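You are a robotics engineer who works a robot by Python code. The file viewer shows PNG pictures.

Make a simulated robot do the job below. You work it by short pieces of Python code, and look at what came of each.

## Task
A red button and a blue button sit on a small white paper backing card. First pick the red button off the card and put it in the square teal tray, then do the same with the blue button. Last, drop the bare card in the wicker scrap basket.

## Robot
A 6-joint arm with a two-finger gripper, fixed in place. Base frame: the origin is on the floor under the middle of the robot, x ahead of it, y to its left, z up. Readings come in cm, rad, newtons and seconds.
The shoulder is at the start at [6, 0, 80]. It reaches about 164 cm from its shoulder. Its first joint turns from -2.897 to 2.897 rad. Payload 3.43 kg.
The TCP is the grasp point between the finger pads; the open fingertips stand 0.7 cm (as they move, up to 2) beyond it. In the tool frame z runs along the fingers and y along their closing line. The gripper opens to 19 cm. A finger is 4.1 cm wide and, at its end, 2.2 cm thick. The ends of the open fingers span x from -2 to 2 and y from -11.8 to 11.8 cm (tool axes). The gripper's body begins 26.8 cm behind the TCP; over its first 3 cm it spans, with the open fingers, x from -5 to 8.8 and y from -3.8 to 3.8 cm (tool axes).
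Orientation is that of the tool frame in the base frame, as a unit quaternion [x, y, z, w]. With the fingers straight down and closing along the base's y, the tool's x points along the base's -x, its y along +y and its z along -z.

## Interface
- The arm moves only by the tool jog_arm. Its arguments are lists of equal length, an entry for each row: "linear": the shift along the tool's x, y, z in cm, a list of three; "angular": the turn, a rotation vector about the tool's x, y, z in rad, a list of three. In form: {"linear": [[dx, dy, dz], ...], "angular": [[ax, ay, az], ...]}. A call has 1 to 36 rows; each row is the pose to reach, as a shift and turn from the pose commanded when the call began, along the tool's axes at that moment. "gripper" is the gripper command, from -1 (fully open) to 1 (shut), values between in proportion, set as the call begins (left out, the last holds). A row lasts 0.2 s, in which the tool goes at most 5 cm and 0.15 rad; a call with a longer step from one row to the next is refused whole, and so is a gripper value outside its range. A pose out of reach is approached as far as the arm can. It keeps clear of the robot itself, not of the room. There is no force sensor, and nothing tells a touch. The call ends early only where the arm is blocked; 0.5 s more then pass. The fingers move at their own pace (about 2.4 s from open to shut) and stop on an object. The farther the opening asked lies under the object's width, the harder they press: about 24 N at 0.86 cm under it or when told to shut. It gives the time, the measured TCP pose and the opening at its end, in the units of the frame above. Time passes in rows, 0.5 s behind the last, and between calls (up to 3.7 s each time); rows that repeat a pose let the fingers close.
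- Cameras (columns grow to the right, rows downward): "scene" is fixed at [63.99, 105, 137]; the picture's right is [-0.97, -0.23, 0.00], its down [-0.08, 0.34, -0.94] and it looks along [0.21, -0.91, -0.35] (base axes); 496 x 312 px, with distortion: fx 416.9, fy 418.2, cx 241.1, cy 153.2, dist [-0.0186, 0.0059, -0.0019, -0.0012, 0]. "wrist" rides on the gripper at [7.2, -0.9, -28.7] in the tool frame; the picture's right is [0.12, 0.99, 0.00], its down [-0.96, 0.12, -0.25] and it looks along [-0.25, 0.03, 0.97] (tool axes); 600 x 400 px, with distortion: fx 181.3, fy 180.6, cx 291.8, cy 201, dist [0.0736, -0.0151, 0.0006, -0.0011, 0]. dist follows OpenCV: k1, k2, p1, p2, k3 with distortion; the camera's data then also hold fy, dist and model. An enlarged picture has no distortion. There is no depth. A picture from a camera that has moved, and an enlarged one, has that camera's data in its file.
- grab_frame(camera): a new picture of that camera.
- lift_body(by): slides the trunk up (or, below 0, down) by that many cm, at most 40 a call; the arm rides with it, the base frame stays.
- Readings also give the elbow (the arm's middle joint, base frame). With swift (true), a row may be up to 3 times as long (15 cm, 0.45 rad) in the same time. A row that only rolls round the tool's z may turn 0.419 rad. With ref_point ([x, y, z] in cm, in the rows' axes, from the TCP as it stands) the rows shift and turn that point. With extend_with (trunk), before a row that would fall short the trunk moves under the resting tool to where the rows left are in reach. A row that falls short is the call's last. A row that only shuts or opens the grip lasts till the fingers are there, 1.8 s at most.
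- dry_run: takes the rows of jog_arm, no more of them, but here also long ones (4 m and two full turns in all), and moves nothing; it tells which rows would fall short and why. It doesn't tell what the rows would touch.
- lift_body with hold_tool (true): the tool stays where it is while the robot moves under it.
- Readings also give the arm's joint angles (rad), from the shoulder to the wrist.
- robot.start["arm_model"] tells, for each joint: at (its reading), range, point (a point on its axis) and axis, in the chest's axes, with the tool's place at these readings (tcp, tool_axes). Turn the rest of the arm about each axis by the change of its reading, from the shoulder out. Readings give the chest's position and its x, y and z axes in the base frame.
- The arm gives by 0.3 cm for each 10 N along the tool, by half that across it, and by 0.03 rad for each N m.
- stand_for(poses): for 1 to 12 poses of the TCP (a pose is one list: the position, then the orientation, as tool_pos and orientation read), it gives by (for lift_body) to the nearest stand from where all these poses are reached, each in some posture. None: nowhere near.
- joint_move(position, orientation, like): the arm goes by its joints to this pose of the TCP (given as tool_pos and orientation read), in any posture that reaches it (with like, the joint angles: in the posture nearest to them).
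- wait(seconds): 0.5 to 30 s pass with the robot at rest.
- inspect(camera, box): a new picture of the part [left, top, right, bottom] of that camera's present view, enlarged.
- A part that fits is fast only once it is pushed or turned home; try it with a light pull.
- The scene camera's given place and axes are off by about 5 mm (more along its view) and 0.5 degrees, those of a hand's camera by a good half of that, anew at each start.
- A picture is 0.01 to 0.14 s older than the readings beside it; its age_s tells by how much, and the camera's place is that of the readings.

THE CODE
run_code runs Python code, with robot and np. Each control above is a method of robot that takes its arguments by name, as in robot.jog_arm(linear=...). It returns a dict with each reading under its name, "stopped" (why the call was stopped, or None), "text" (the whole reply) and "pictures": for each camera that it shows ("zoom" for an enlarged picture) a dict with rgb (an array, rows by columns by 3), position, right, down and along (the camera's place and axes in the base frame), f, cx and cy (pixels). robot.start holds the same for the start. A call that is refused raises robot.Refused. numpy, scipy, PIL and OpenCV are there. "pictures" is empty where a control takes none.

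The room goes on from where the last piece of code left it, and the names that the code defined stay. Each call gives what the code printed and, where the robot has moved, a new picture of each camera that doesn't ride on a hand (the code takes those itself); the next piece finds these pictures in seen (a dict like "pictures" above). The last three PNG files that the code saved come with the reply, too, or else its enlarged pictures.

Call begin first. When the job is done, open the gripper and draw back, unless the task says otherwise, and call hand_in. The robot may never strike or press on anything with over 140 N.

Request:
begin()

```text
The code runs in /workdir/runs/start0.
clock: 0.0
tool_pos: [70.2, -7.24, 125.41]
orientation: [0.001, 1.0, 0.0, 0.0]
gripper_width: 19.0
joint angles: [0.112, 0.166, 0.0, 1.143, 0.0, 1.833, -0.11]
elbow: [22.18, -1.63, 148.95]
trunk travel left (down, up): [-17.5, 6.5]
chest position: [0.02, 0.1, 80.05]
chest axes: [[1.0, -0.0002, -0.0001], [0.0002, 1.0, 0.0], [0.0001, 0.0, 1.0]]
at 0 s; pictures: scene
```

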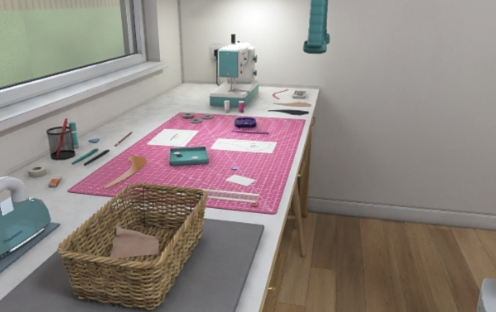

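```python
from PIL import Image
import cv2, json
print({k:v for k,v in robot.start.items() if k not in('pictures',)})
r=robot.grab_frame(camera='wrist')
print(r['text'])
p=r['pictures']['wrist']; print({k:v for k,v in p.items() if k!='rgb'})
Image.fromarray(p['rgb']).resize((1200,800),Image.LANCZOS).save('w.png')
z=robot.inspect(camera='scene',box=[150,110,310,220])
print(z['text']); q=z['pictures']['zoom']; print({k:v for k,v in q.items() if k!='rgb'}, q['rgb'].shape)
Image.fromarray(q['rgb']).save('z.png')
```

```text
{'stopped': None, 'text': 'clock: 0.0\ntool_pos: [70.2, -7.24, 125.41]\norientation: [0.001, 1.0, 0.0, 0.0]\ngripper_width: 19.0\njoint angles: [0.112, 0.166, 0.0, 1.143, 0.0, 1.833, -0.11]\nelbow: [22.18, -1.63, 148.95]\ntrunk travel left (down, up): [-17.5, 6.5]\nchest position: [0.02, 0.1, 80.05]\nchest axes: [[1.0, -0.0002, -0.0001], [0.0002, 1.0, 0.0], [0.0001, 0.0, 1.0]]', 'clock': 0.0, 'tool_pos': [70.2, -7.24, 125.41], 'orientation': [0.001, 1.0, 0.0, 0.0], 'gripper_width': 19.0, 'joint angles': [0.112, 0.166, 0.0, 1.143, 0.0, 1.833, -0.11], 'elbow': [22.18, -1.63, 148.95], 'trunk travel left (down, up)': [-17.5, 6.5], 'chest position': [0.02, 0.1, 80.05], 'chest axes': [[1.0, -0.0002, -0.0001], [0.0002, 1.0, 0.0], [0.0001, 0.0, 1.0]], 'arm_model': {'at': [0.11118, 0.16616, 0.0, 1.14232, 0.00035, 1.8326, -0.10978], 'range': [[-2.86234, 2.86234], [-1.46608, 2.05949], [0.0, 0.0], [0.03491, 2.56563], [-2.86234, 2.86234], [-2.00713, 2.00713], [-3.00197, 3.00197]], 'point': [[6.0, 0.0, -21.43], [5.99, 0.0, 0.01], [9.48, -0.39, 20.95], [22.29, -1.82, 69.01], [36.8, -3.45, 77.85], [70.25, -7.18, 86.89], [70.25, -7.18, 79.89]], 'axis': [[0.0001, 0.0, -1.0], [0.111, 0.9938, 0.0], [0.0, 0.0, 0.0], [0.111, 0.9938, 0.0], [0.9598, -0.1072, 0.2592], [0.1109, 0.9938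, 0.0004], [0.0005, 0.0003, -1.0]], 'slides': [False, False, False, False, False, False, False], 'tcp': [70.27, -7.17, 45.39], 'tool_axes': [[-1.0, 0.0013, -0.0005], [0.0013, 1.0, 0.0003], [0.0005, 0.0003, -1.0]]}}
taken
{'position': array([ 62.98,  -8.04, 153.96]), 'right': array([-1.179e-01,  9.931e-01,  1.000e-04]), 'down': array([0.9619, 0.1142, 0.2484]), 'along': array([ 0.2467,  0.0294, -0.9687]), 'f': 181.3, 'cx': 291.8, 'cy': 201.0, 'fy': 180.6, 'dist': array([ 0.0736, -0.0151,  0.0006, -0.0011,  0.    ]), 'model': 'radial', 'age_s': 0.029}
2.84 times; it has an f, cx and cy of its own
{'position': array([ 63.99, 105.  , 137.  ]), 'right': array([-0.9735, -0.2286,  0.    ]), 'down': array([-0.0798,  0.3397, -0.9371]), 'along': array([ 0.2142, -0.9123, -0.349 ]), 'f': 1182.6, 'cx': 279.3, 'cy': 122.1, 'age_s': 0.101} (312, 496, 3)
at 0 s; pictures: w.png, z.png
```

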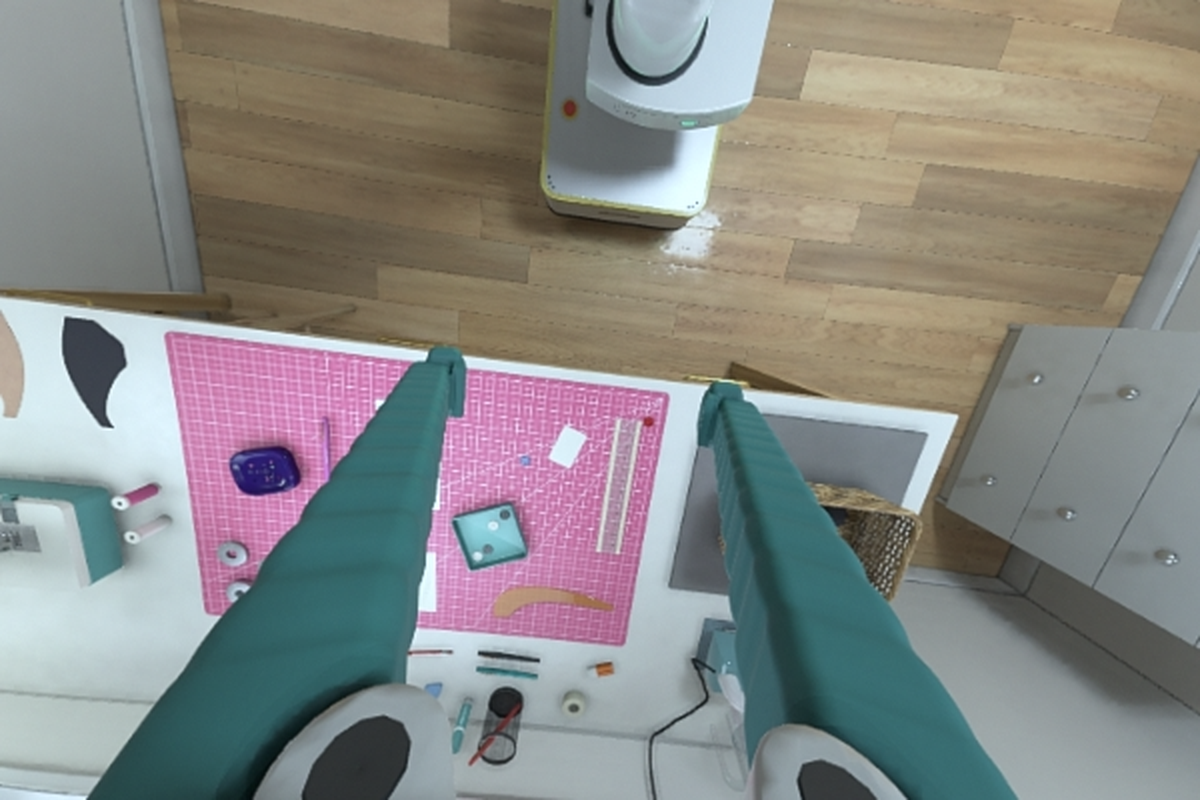

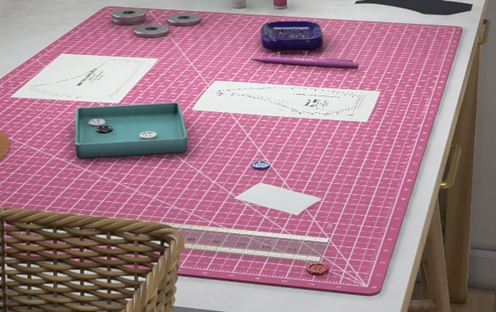

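```python
def zoom(cam,box,name,scale=2):
    z=robot.inspect(camera=cam,box=box); q=z['pictures']['zoom']
    im=Image.fromarray(q['rgb']); im.resize((im.width*scale,im.height*scale),Image.LANCZOS).save(name)
    print(z['text'],q['rgb'].shape,q['f'],q['cx'],q['cy'])
    return q
a=zoom('wrist',[215,185,345,295],'a.png')
b=zoom('scene',[205,158,285,212],'b.png')
c=zoom('scene',[150,90,330,190],'c.png')
```

```text
3.64 times; it has an f, cx and cy of its own (396, 600, 3) 660.7 341.5 58.5
5.78 times; it has an f, cx and cy of its own (312, 496, 3) 2408.9 225.2 -27.8
2.75 times; it has an f, cx and cy of its own (312, 496, 3) 1147.2 250.6 191.9
at 0 s; pictures: a.png, b.png, c.png
```

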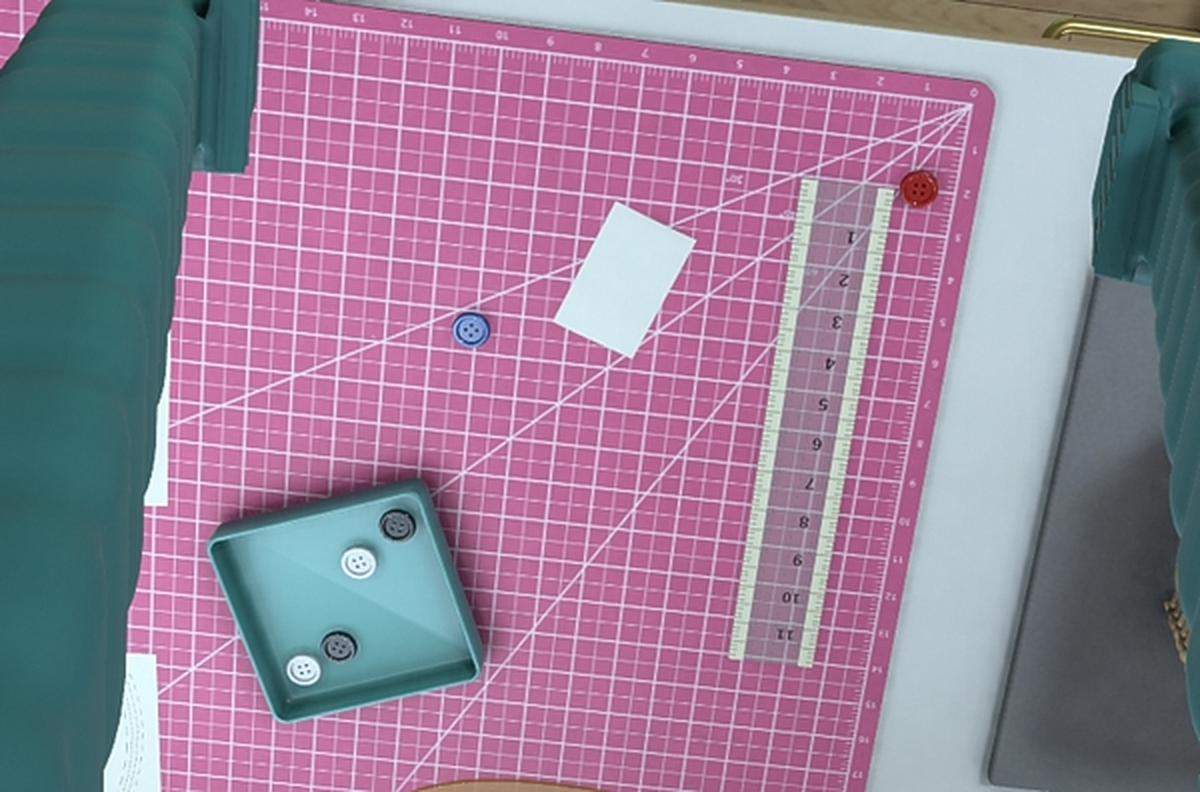

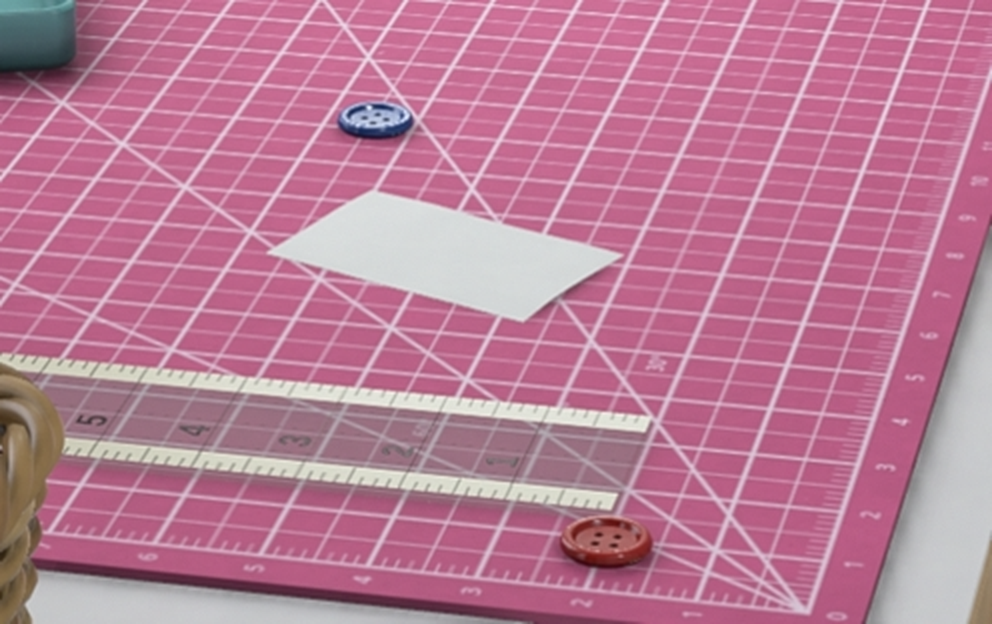

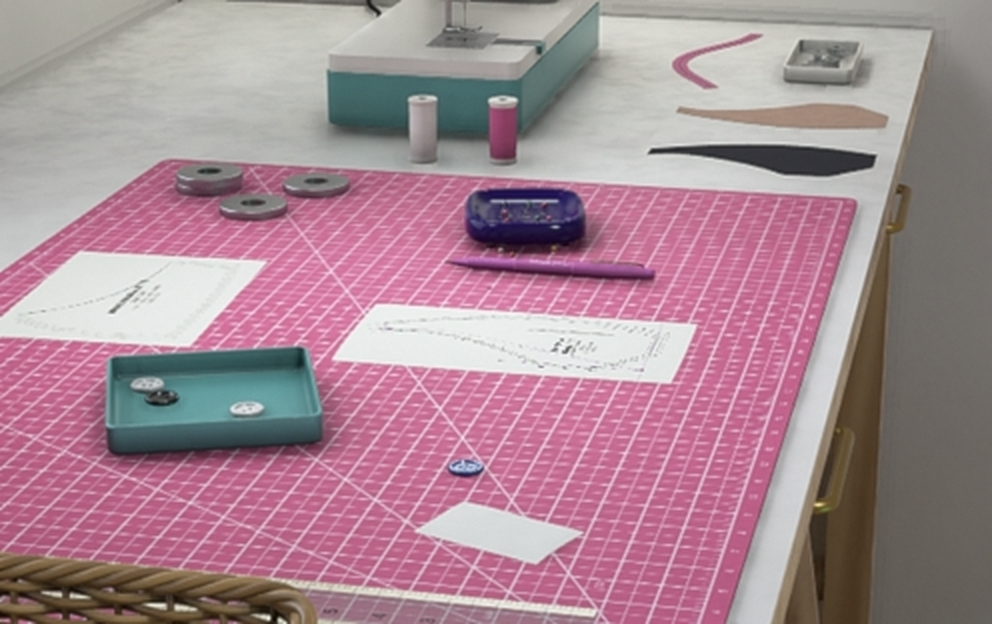

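```python
from scipy.spatial.transform import Rotation as R
def ray(q,u,v):
    x=(u-q['cx'])/q['f']; y=(v-q['cy'])/q.get('fy',q['f'])
    if 'dist' in q and q['dist'] is not None:
        K=np.array([[q['f'],0,q['cx']],[0,q.get('fy',q['f']),q['cy']],[0,0,1]])
        x,y=cv2.undistortPoints(np.array([[[u,v]]],float),K,np.array(q['dist'],float))[0,0]
    d=np.array(q['right'])*x+np.array(q['down'])*y+np.array(q['along'])
    return np.array(q['position'],float),d/np.linalg.norm(d)
def tri(rays):
    A=np.zeros((3,3));B=np.zeros(3)
    for o,d in rays:
        M=np.eye(3)-np.outer(d,d);A+=M;B+=M@o
    P=np.linalg.solve(A,B)
    return P,[float(np.linalg.norm((np.eye(3)-np.outer(d,d))@(P-o))) for o,d in rays]
def onz(q,u,v,z):
    o,d=ray(q,u,v); return o+d*(z-o[2])/d[2]
def s2(q,u,v,s=2): return ray(q,(u+.5)/s-.5,(v+.5)/s-.5)
np.set_printoptions(precision=3,suppress=True)
for n,pa,pb in [('red',(919,188),(606,538)),('blue',(471,329),(376,118)),('c1',(617,201),(623,256)),('c2',(696,240),(524,321)),('c3',(632,358),(268,253)),('c4',(554,320),(376,191)),('corner',(970,105),(805,608))]:
    print(n,*tri([s2(a,*pa),s2(b,*pb)]))
for n,pa,pc in [('t1',(425,481),(321,413)),('t2',(210,535),(303,349)),('t3',(278,720),(109,357)),('t4',(483,676),(108,425))]:
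    print(n,*tri([s2(a,*pa),s2(c,*pc)]))
d=zoom('scene',[200,70,330,130],'d.png')
e=zoom('scene',[20,150,280,312],'e.png')
f=zoom('scene',[0,90,170,200],'f.png')
```

```text
red [83.085  7.259 85.249] [0.1770686113827558, 0.17706861138273353]
blue [ 94.385 -16.341  85.103] [0.27572922542400724, 0.2757292254239933]
c1 [85.893 -8.999 84.981] [0.2165796474848872, 0.21657964748486805]
c2 [87.589 -4.427 84.994] [0.1844980175613638, 0.1844980175613529]
c3 [95.092 -7.168 84.906] [0.2099000216717501, 0.20990002167180238]
c4 [ 93.301 -11.773  84.931] [0.21269973955078653, 0.2126997395507744]
corner [78.15   9.248 85.103] [0.13107385187664175, 0.1310738518766162]
t1 [103.502 -17.982  86.872] [0.6091149600169299, 0.6091149600169429]
t2 [108.641 -30.138  86.363] [0.5391400066075193, 0.539140006607555]
t3 [120.519 -25.702  86.405] [0.4345181958055065, 0.4345181958055042]
t4 [115.686 -13.709  86.732] [0.37032400553348044, 0.370324005533431]
3.81 times; it has an f, cx and cy of its own (312, 496, 3) 1588.9 156.5 357.9
1.90 times; it has an f, cx and cy of its own (312, 496, 3) 790.2 421.7 7.2
2.83 times; it has an f, cx and cy of its own (312, 496, 3) 1180.0 691.1 178.1
at 0 s; pictures: d.png, e.png, f.png
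```

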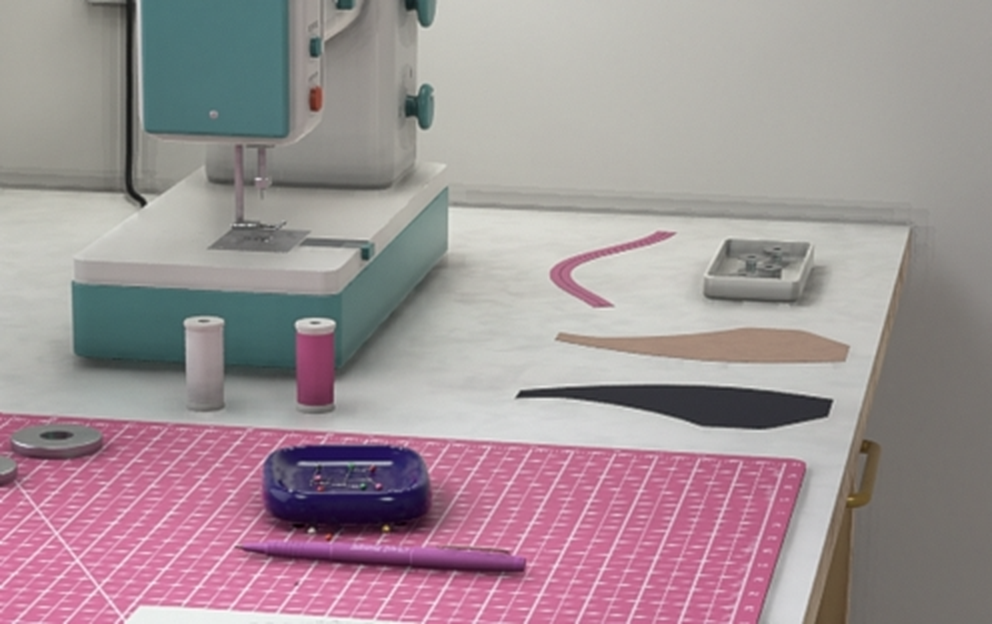

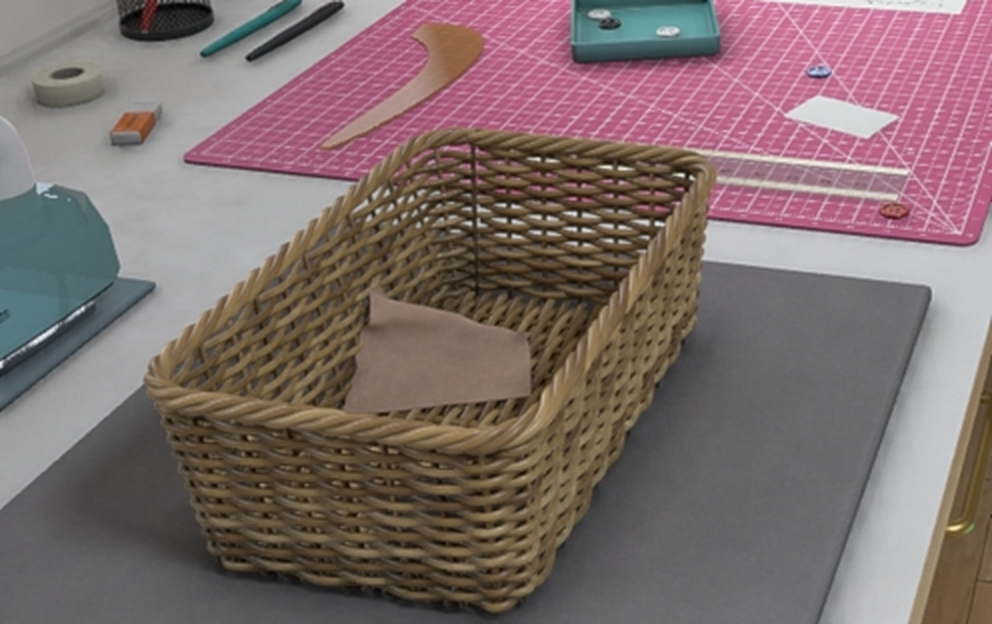

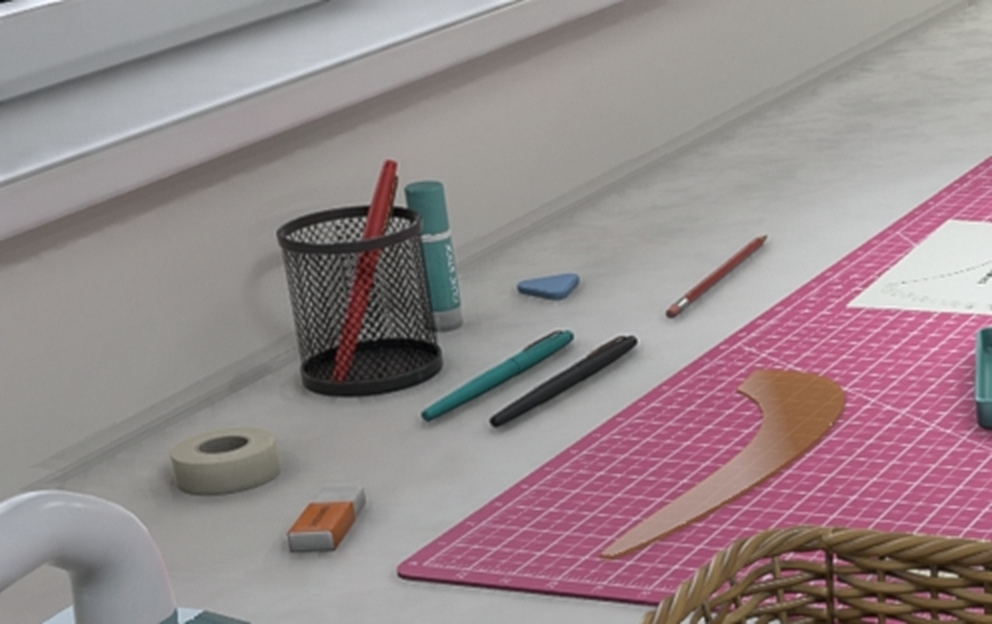

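```python
S={'last':robot.start}
def upd(r):
    if 'tool_pos' in r: S['last']=r
    return r
def pose():
    r=S['last']; return np.array(r['tool_pos'],float),R.from_quat(r['orientation'])
S['cp'],S['cR']=pose()
def Rdown(yaw=0,pitch=0,roll=0):
    return R.from_euler('z',yaw,degrees=True)*R.from_euler('y',pitch,degrees=True)*R.from_euler('x',roll,degrees=True)*R.from_quat([0,1,0,0])
def gcmd(w): return float(np.clip(1-2*w/19.0,-1,1))
def rows_to(p,Rt,step,astep,hold=0):
    p0,R0=S['cp'],S['cR']
    dl=R0.inv().apply(np.array(p,float)-p0); rv=(R0.inv()*Rt).as_rotvec()
    n=int(max(1,np.ceil(np.linalg.norm(dl)/step),np.ceil(np.linalg.norm(rv)/astep)))
    ts=[(i+1)/n for i in range(n)]+[1]*hold
    return [list(map(float,dl*t)) for t in ts],[list(map(float,rv*t)) for t in ts]
def show(r):
    print('t',r['clock'],'pos',r['tool_pos'],'q',r['orientation'],'w',r['gripper_width'],'stop',r['stopped'],'| cmd',S['cp'])
def move(p=None,Rt=None,w=None,g=None,step=3.0,astep=0.12,hold=1,quiet=False):
    p=S['cp'].copy() if p is None else np.array(p,float); Rt=S['cR'] if Rt is None else Rt
    while True:
        L,A=rows_to(p,Rt,step,astep,hold)
        done=len(L)<=36
        L,A=L[:36],A[:36]
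        kw={}
        if w is not None: kw['gripper']=gcmd(w)
        if g is not None: kw['gripper']=g
        r=upd(robot.jog_arm(linear=L,angular=A,**kw))
        if r['stopped']:
            print('STOPPED',r['text']); S['cp'],S['cR']=pose(); return r
        S['cp']=S['cp']+S['cR'].apply(L[-1]); S['cR']=S['cR']*R.from_rotvec(A[-1])
        if done: break
    if not quiet: show(r)
    return r
def wrist(name=None,scale=2):
    q=robot.grab_frame(camera='wrist')['pictures']['wrist']
    if name: Image.fromarray(q['rgb']).resize((600*scale,400*scale),Image.LANCZOS).save(name)
    return q
def proj(q,P):
    d=np.array(P,float)-np.array(q['position']); X=np.array([d@q['right'],d@q['down'],d@q['along']])
    K=np.array([[q['f'],0,q['cx']],[0,q.get('fy',q['f']),q['cy']],[0,0,1]])
    dist=np.array(q['dist'],float) if q.get('dist') is not None else np.zeros(5)
    return cv2.projectPoints(X[None],np.zeros(3),np.zeros(3),K,dist)[0][0,0]
SC=robot.start['pictures']['scene']
def zat(cam,P,half,name,scale=2):
    q=SC if cam=='scene' else wrist()
    u,v=proj(q,P); H,W=q['rgb'].shape[:2]; hh=half*H/W
    u=np.clip(u,half,W-half); v=np.clip(v,hh,H-hh)
    z=robot.inspect(camera=cam,box=[int(round(u-half)),int(round(v-hh)),int(round(u+half)),int(round(v+hh))])['pictures']['zoom']
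    if name:
        im=Image.fromarray(z['rgb']); im.resize((im.width*scale,im.height*scale),Image.LANCZOS).save(name)
    z['tp']=pose()
    return z
r=move([86,-6,98],Rdown(0),w=4,hold=3)
print(r['text'])
w1=wrist('w.png')
z1=zat('wrist',S['cp'],50,'a.png')
z2=zat('scene',S['cp'],42,'b.png')
```

```text
t 3.0 pos [86.06, -6.01, 98.03] q [0.0, 1.0, 0.0, -0.002] w 4.0 stop None | cmd [86. -6. 98.]
clock: 3.0
tool_pos: [86.06, -6.01, 98.03]
orientation: [0.0, 1.0, 0.0, -0.002]
gripper_width: 4.0
joint angles: [0.075, 0.356, 0.0, 1.405, 0.0, 1.384, -0.073]
elbow: [34.99, -2.46, 144.59]
joints allow a turn about the tool's z of: [2.967, -2.793]
trunk travel left (down, up): [-17.5, 6.5]
chest position: [0.03, 0.1, 80.05]
chest axes: [[1.0, 0.0, -0.0001], [0.0, 1.0, 0.0], [0.0001, 0.0, 1.0]]
at 3 s; pictures: scene, w.png, a.png, b.png
```

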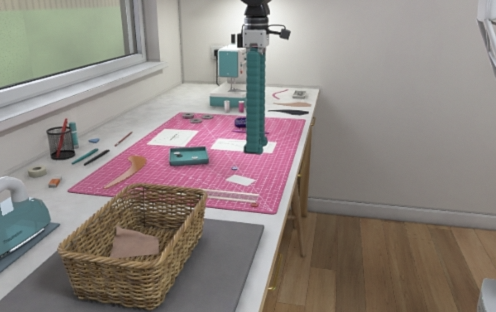

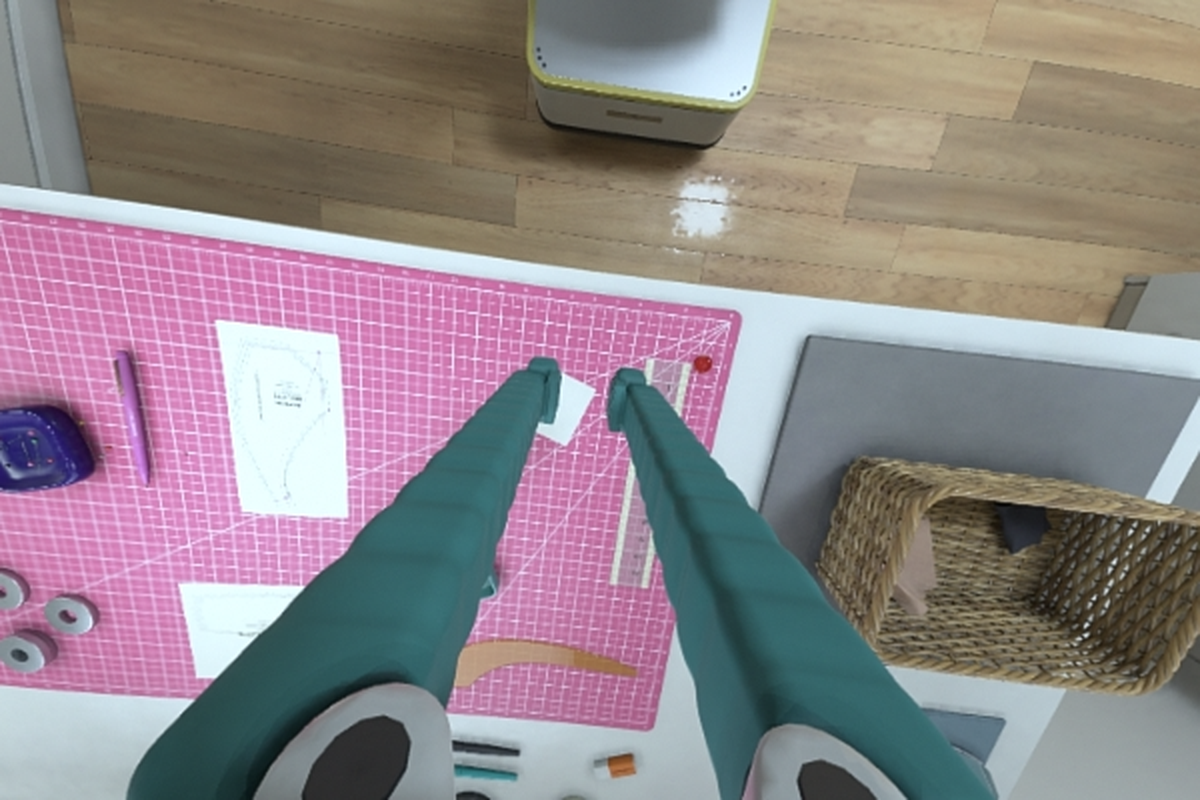

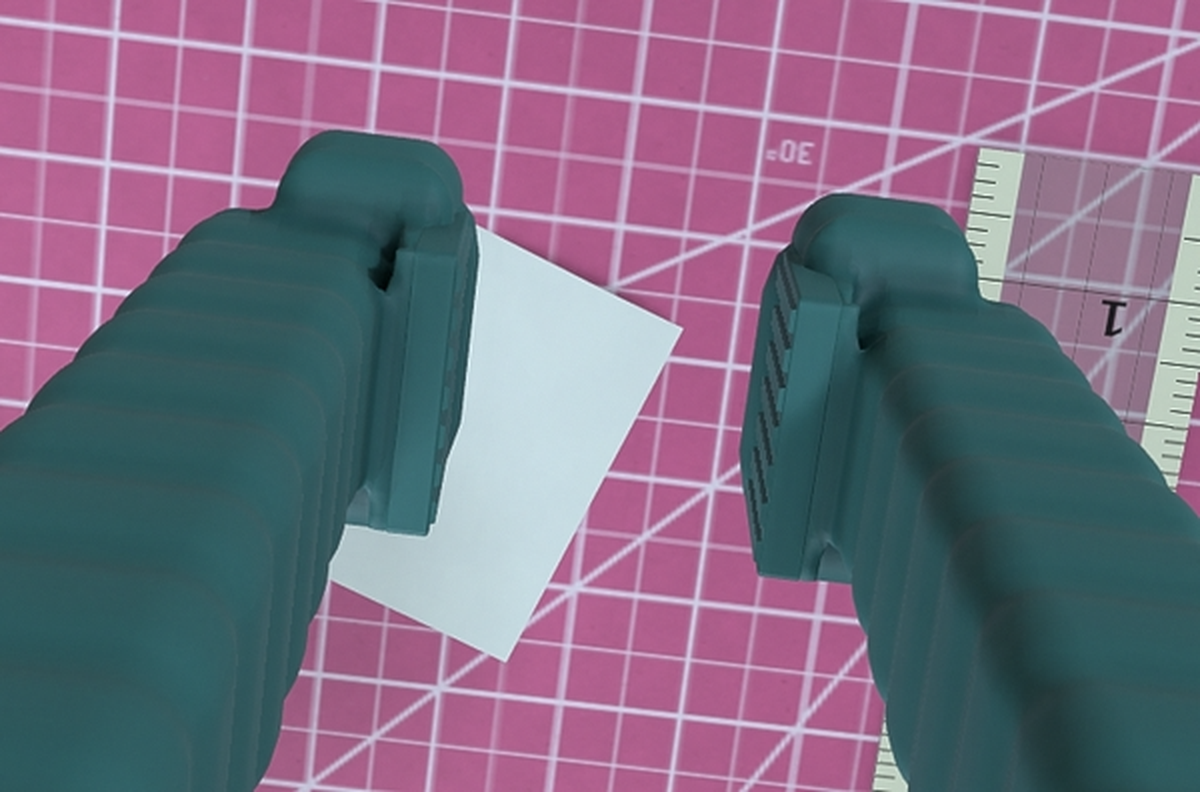

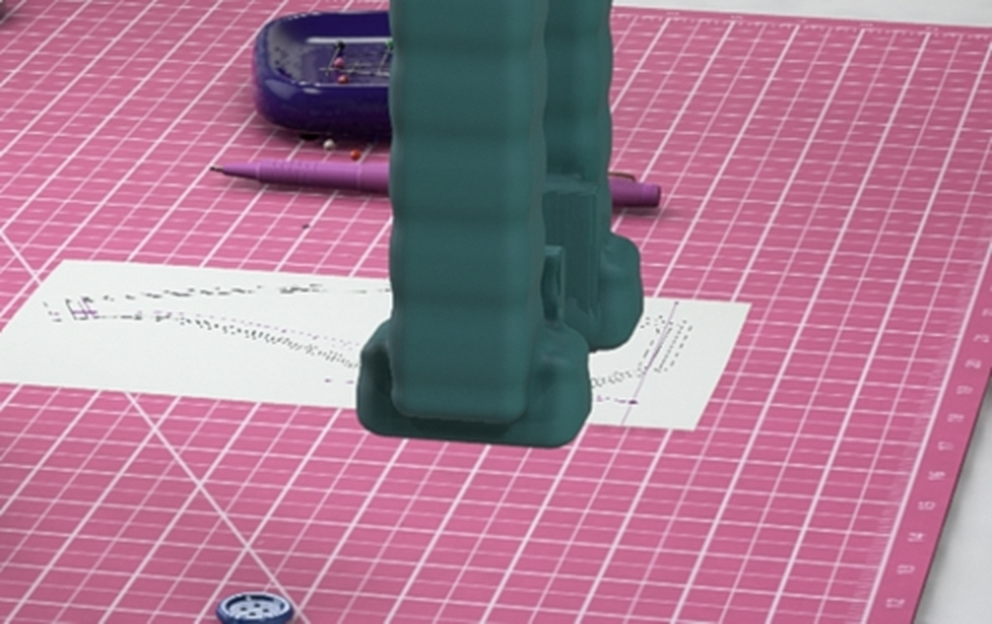

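```python
cal=[]
cal.append(dict(q=w1,tp=pose()))
move([80,20,112],Rdown(-79),hold=2)
r=move([75,50,122],Rdown(-79),hold=3)
zs=[]
for w,n in [(4,'a.png'),(2,'b.png'),(0,'c.png')]:
    move(w=w,hold=5)
    zs.append(zat('scene',S['cp']+[0,0,1],42,n))
    print(proj(zs[-1],pose()[0])*2+.5, zs[-1]['f'])
```

```text
t 6.1 pos [80.2, 19.85, 112.05] q [0.636, 0.772, -0.003, 0.0] w 4.0 stop None | cmd [ 80.  20. 112.]
t 9.0 pos [74.79, 50.2, 121.99] q [0.636, 0.772, -0.002, 0.0] w 4.0 stop None | cmd [ 75.  50. 122.]
t 10.3 pos [74.78, 50.22, 121.98] q [0.636, 0.772, -0.003, 0.0] w 4.0 stop None | cmd [ 75.  50. 122.]
[504.191 399.939] 2457.9
t 12.3 pos [74.88, 50.17, 122.12] q [0.636, 0.772, -0.003, 0.0] w 2.0 stop None | cmd [ 75.  50. 122.]
[496.797 386.745] 2457.9
t 14.3 pos [74.89, 50.2, 122.09] q [0.636, 0.772, -0.003, 0.0] w 0.0 stop None | cmd [ 75.  50. 122.]
[495.422 389.828] 2457.9
at 14 s; pictures: scene, a.png, b.png, c.png
```

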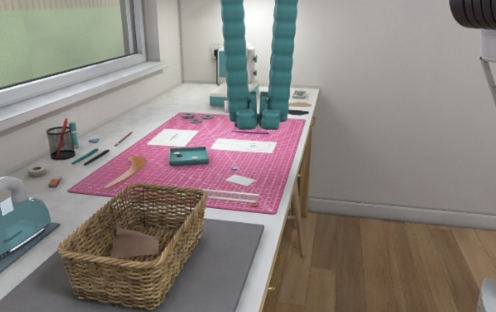

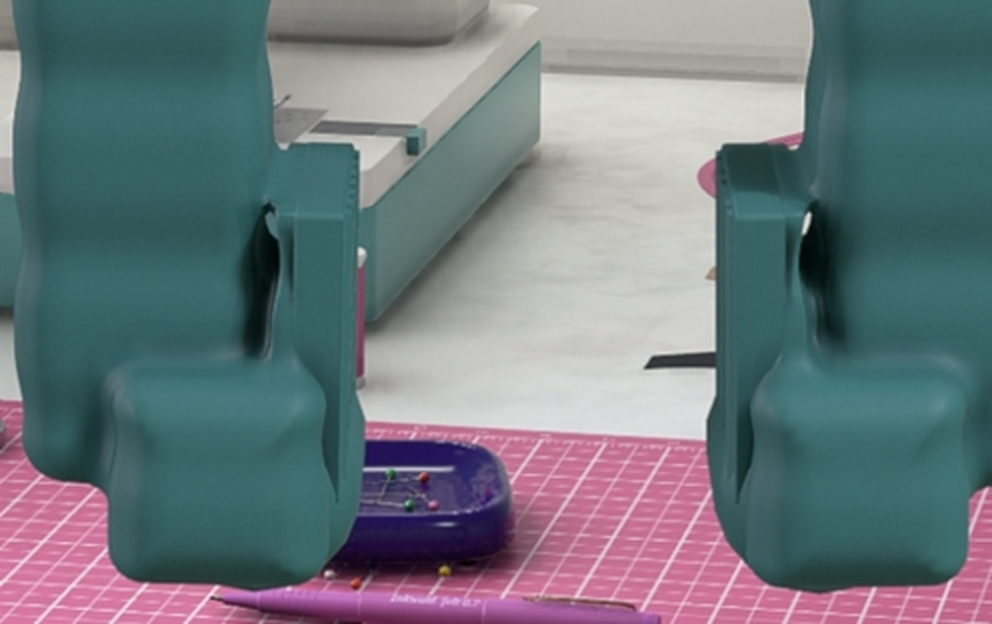

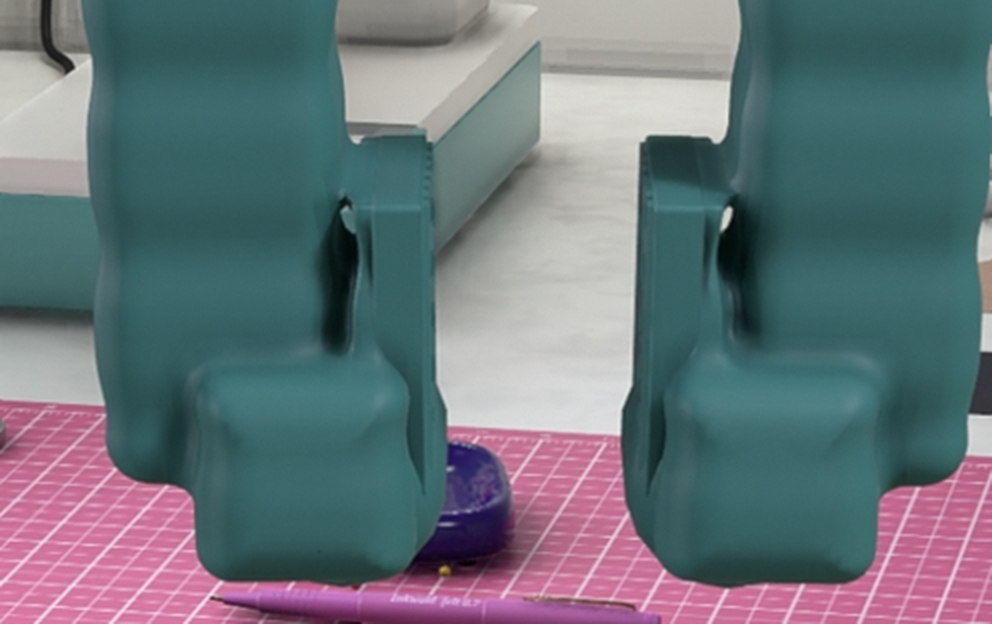

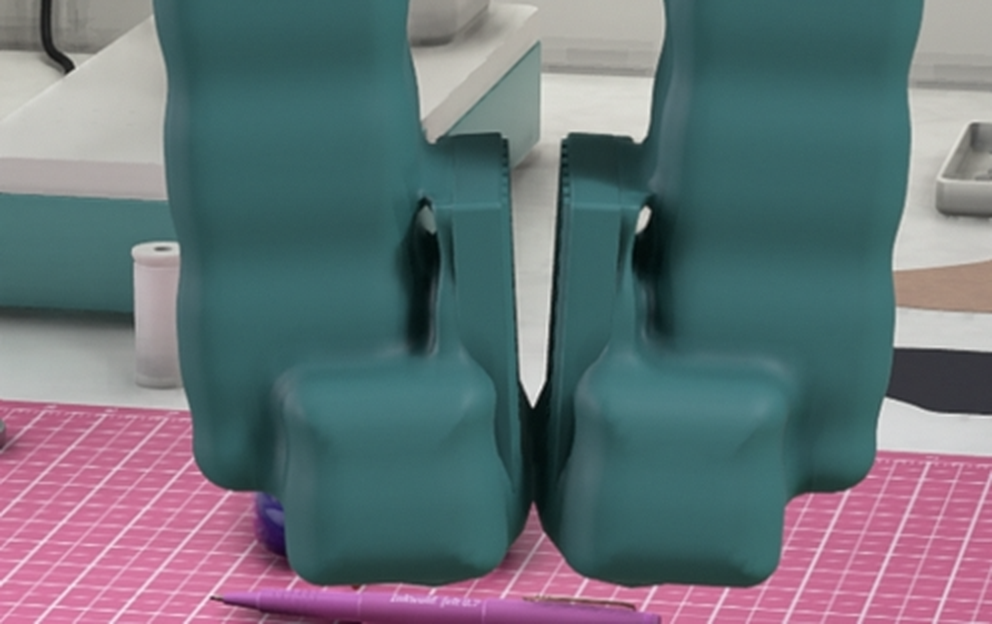

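```python
P=np.array([75,50,122.])
x=np.array(SC['position'])-(P+[0,0,-1.5]); x/=np.linalg.norm(x)
y=np.cross([0,0,-1],x); y/=np.linalg.norm(y); z=np.cross(x,y)
Rs=R.from_matrix(np.c_[x,y,z])
move(P,Rs,w=0.5,hold=4)
q=zat('scene',S['cp']+[0,0,0],42,'a.png'); print(proj(q,pose()[0])*2+.5)
move(P,Rs*R.from_euler('z',-60,degrees=True),w=10,hold=6)
q=zat('scene',S['cp']+[0,0,0],60,'b.png'); print(proj(q,pose()[0])*2+.5)
Re=Rs*R.from_euler('y',60,degrees=True)
print(Re.as_matrix())
L,A=rows_to(P,Re,5,0.15); print(robot.dry_run(linear=L,angular=A)['text'])
```

```text
t 15.8 pos [75.03, 50.18, 122.17] q [0.628, 0.765, 0.091, -0.111] w 0.4 stop None | cmd [ 75.  50. 122.]
[496.314 299.857]
t 18.9 pos [75.05, 50.09, 122.07] q [0.16, 0.977, 0.132, -0.051] w 10.01 stop None | cmd [ 75.  50. 122.]
[496.291 307.5  ]
[[-0.046  0.981 -0.191]
 [ 0.231  0.196  0.953]
 [ 0.972  0.    -0.235]]
every row is in reach
at 19 s; pictures: scene, a.png, b.png
```

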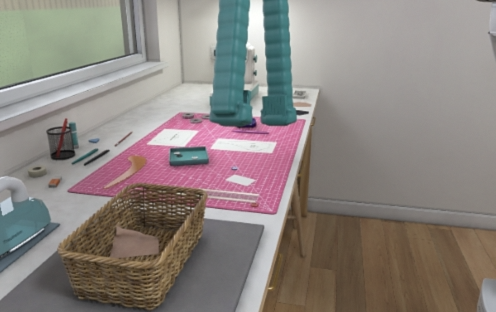

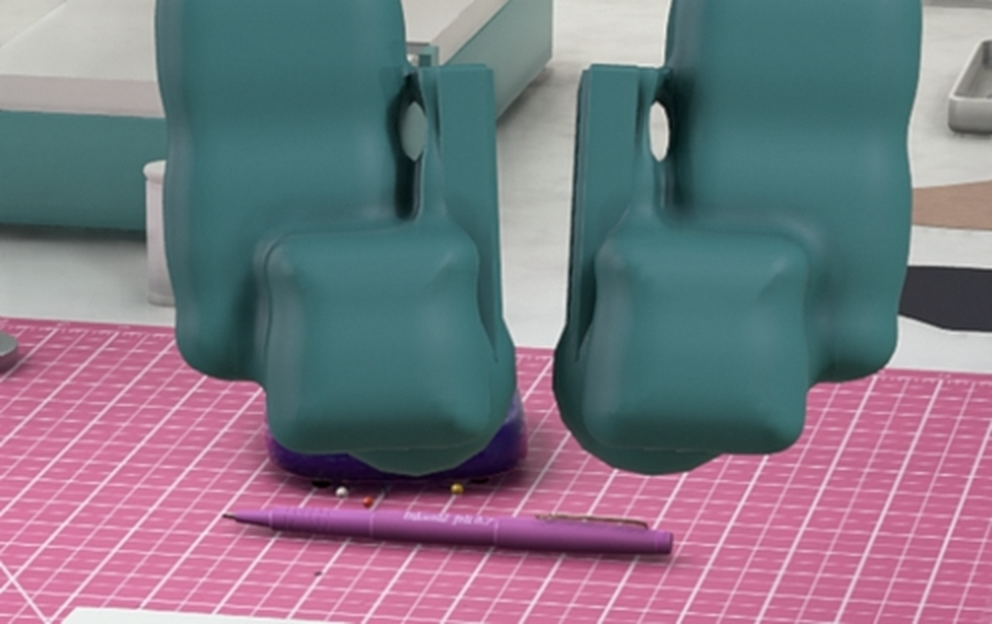

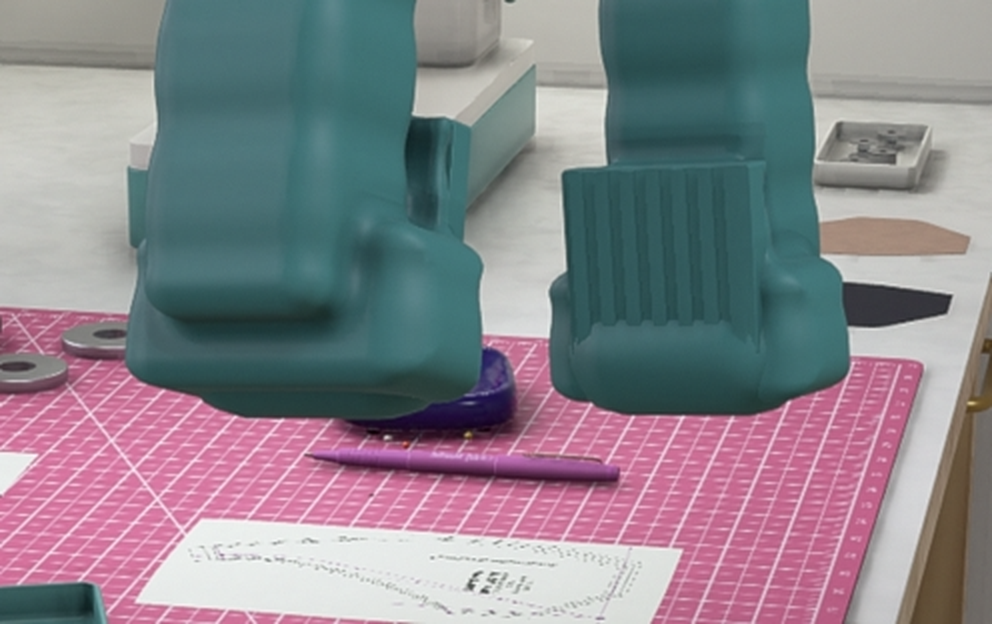

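```python
move([78,25,112],Rdown(-55),w=6,hold=0)
RED=np.array([83.1,7.3,85.3])
views=[]
for i,(p,yaw) in enumerate([([83.1,7.3,100],-55),([83.1,7.3,91],-55),([84,7.3,92],0)]):
    move(p,Rdown(yaw),hold=4)
    q=zat('wrist',RED,50,'abc'[i]+'.png'); views.append(q); print(proj(q,RED)*2+.5)
```

```text
t 21.4 pos [78.28, 25.09, 111.89] q [0.462, 0.887, 0.005, -0.002] w 5.99 stop None | cmd [ 78.  25. 112.]
t 23.9 pos [83.1, 7.41, 100.08] q [0.462, 0.887, 0.002, 0.0] w 5.99 stop None | cmd [ 83.1   7.3 100. ]
[601.294 392.381]
t 25.4 pos [83.11, 7.49, 90.95] q [0.463, 0.886, 0.001, 0.0] w 5.99 stop None | cmd [83.1  7.3 91. ]
[595.469 396.059]
t 27.9 pos [84.03, 7.37, 91.94] q [0.003, 1.0, 0.001, -0.002] w 5.99 stop None | cmd [84.   7.3 92. ]
[596.651 391.57 ]
at 28 s; pictures: scene, a.png, b.png, c.png
```

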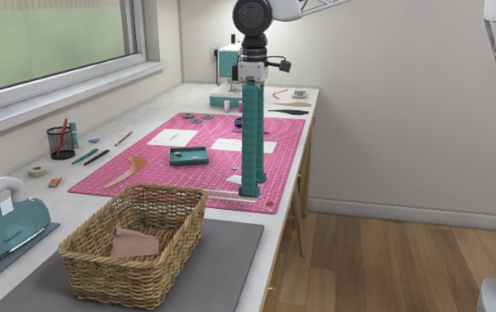

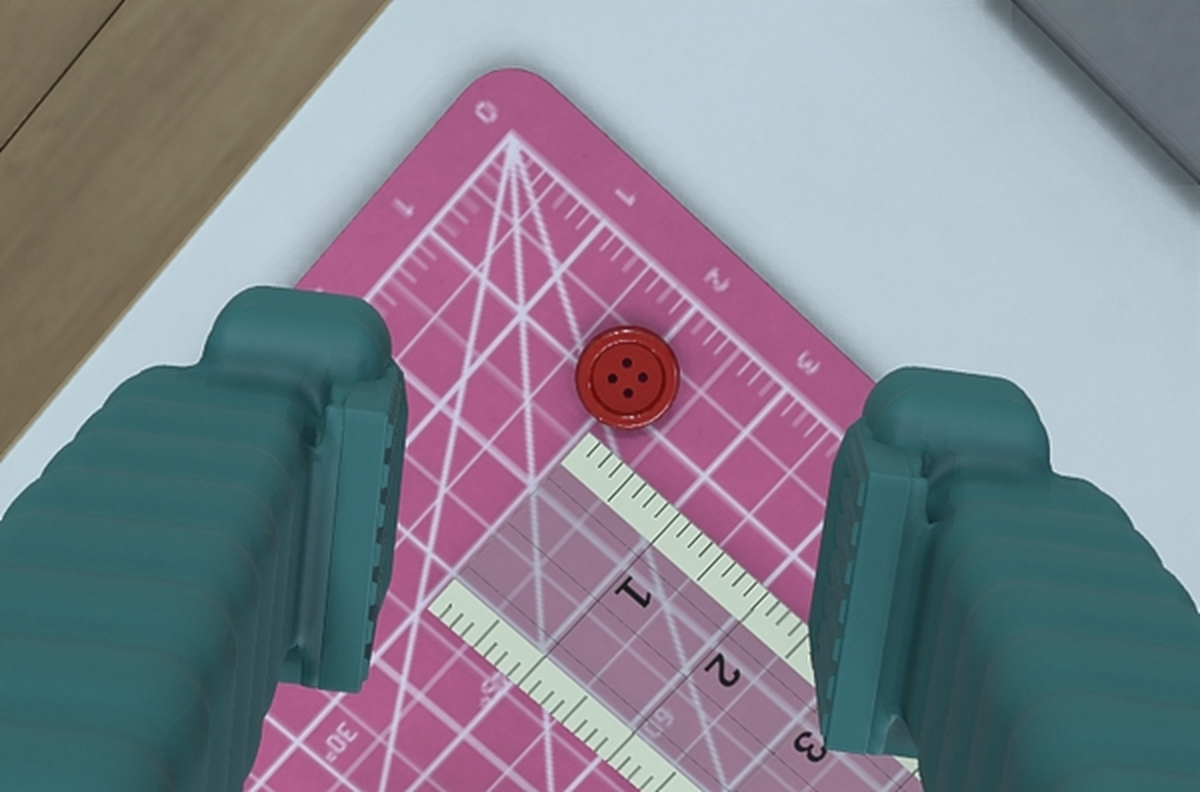

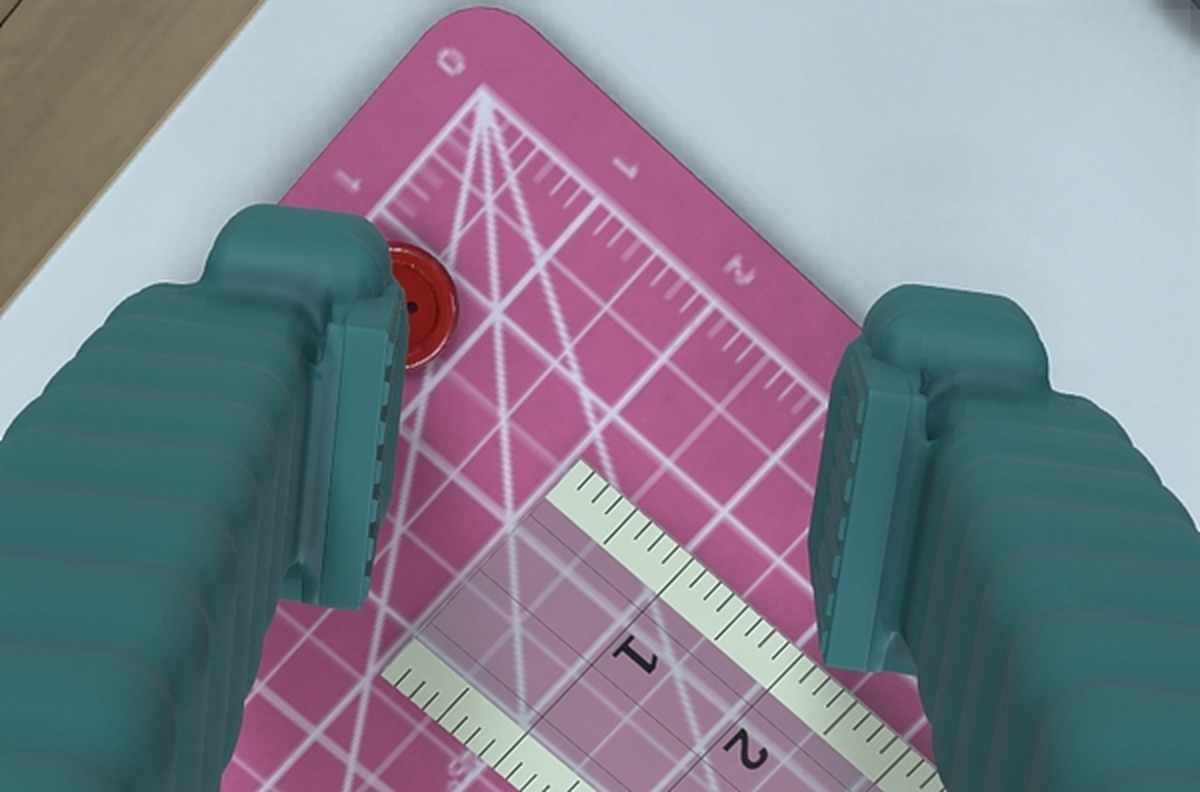

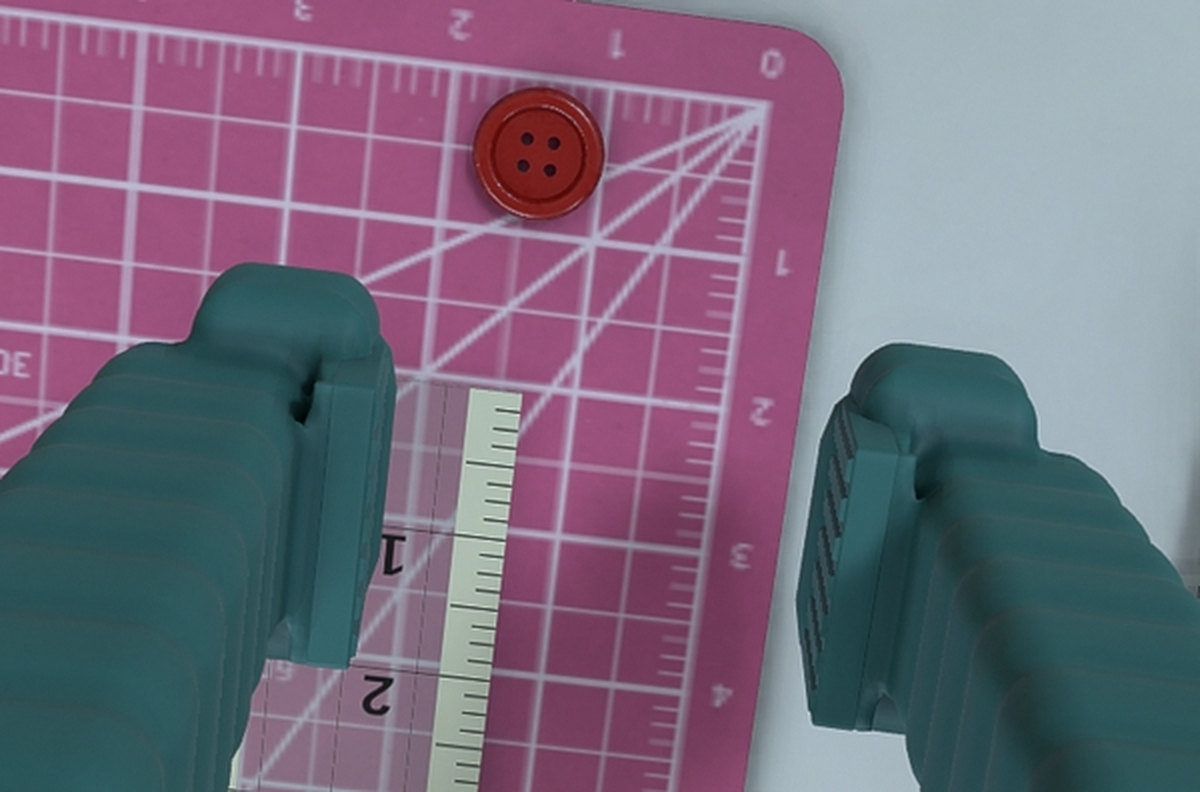

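```python
def o2(q,u,v,z,s=2): return onz(q,(u+.5)/s-.5,(v+.5)/s-.5,z)
print('corner',*tri([s2(views[0],512,133),s2(views[1],483,88),s2(views[2],768,103)]))
print('1,1',*tri([s2(views[0],521,314),s2(views[1],497,313),s2(views[2],592,241)]))
print('ruler',*tri([s2(views[0],588,432),s2(views[1],581,459),s2(views[2],522,393)]))
print('red before',o2(views[0],627,378,85.25),'after',o2(views[2],538,153,85.25))
upd(robot.wait(seconds=3))
q=zat('wrist',[81,6,85.2],50,'a.png'); print(proj(q,o2(views[2],538,153,85.25))*2+.5)
b2=zoom('scene',[205,158,285,212],'b.png')
w2=wrist('w.png')
```

```text
corner [78.318  9.728 82.705] [0.11657148938438898, 0.19986176251068863, 0.14311168789441617]
1,1 [81.007  6.983 82.833] [0.13566645891336518, 0.20971733934135214, 0.1263294935437706]
ruler [83.763  6.066 83.206] [0.1478701085392736, 0.21244433925988107, 0.11978651072126548]
red before [83.3    7.869 85.25 ] after [79.309  5.905 85.25 ]
[607.903 293.631]
5.78 times; it has an f, cx and cy of its own (312, 496, 3) 2408.9 225.2 -27.8
at 31 s; pictures: scene, a.png, b.png, w.png
```

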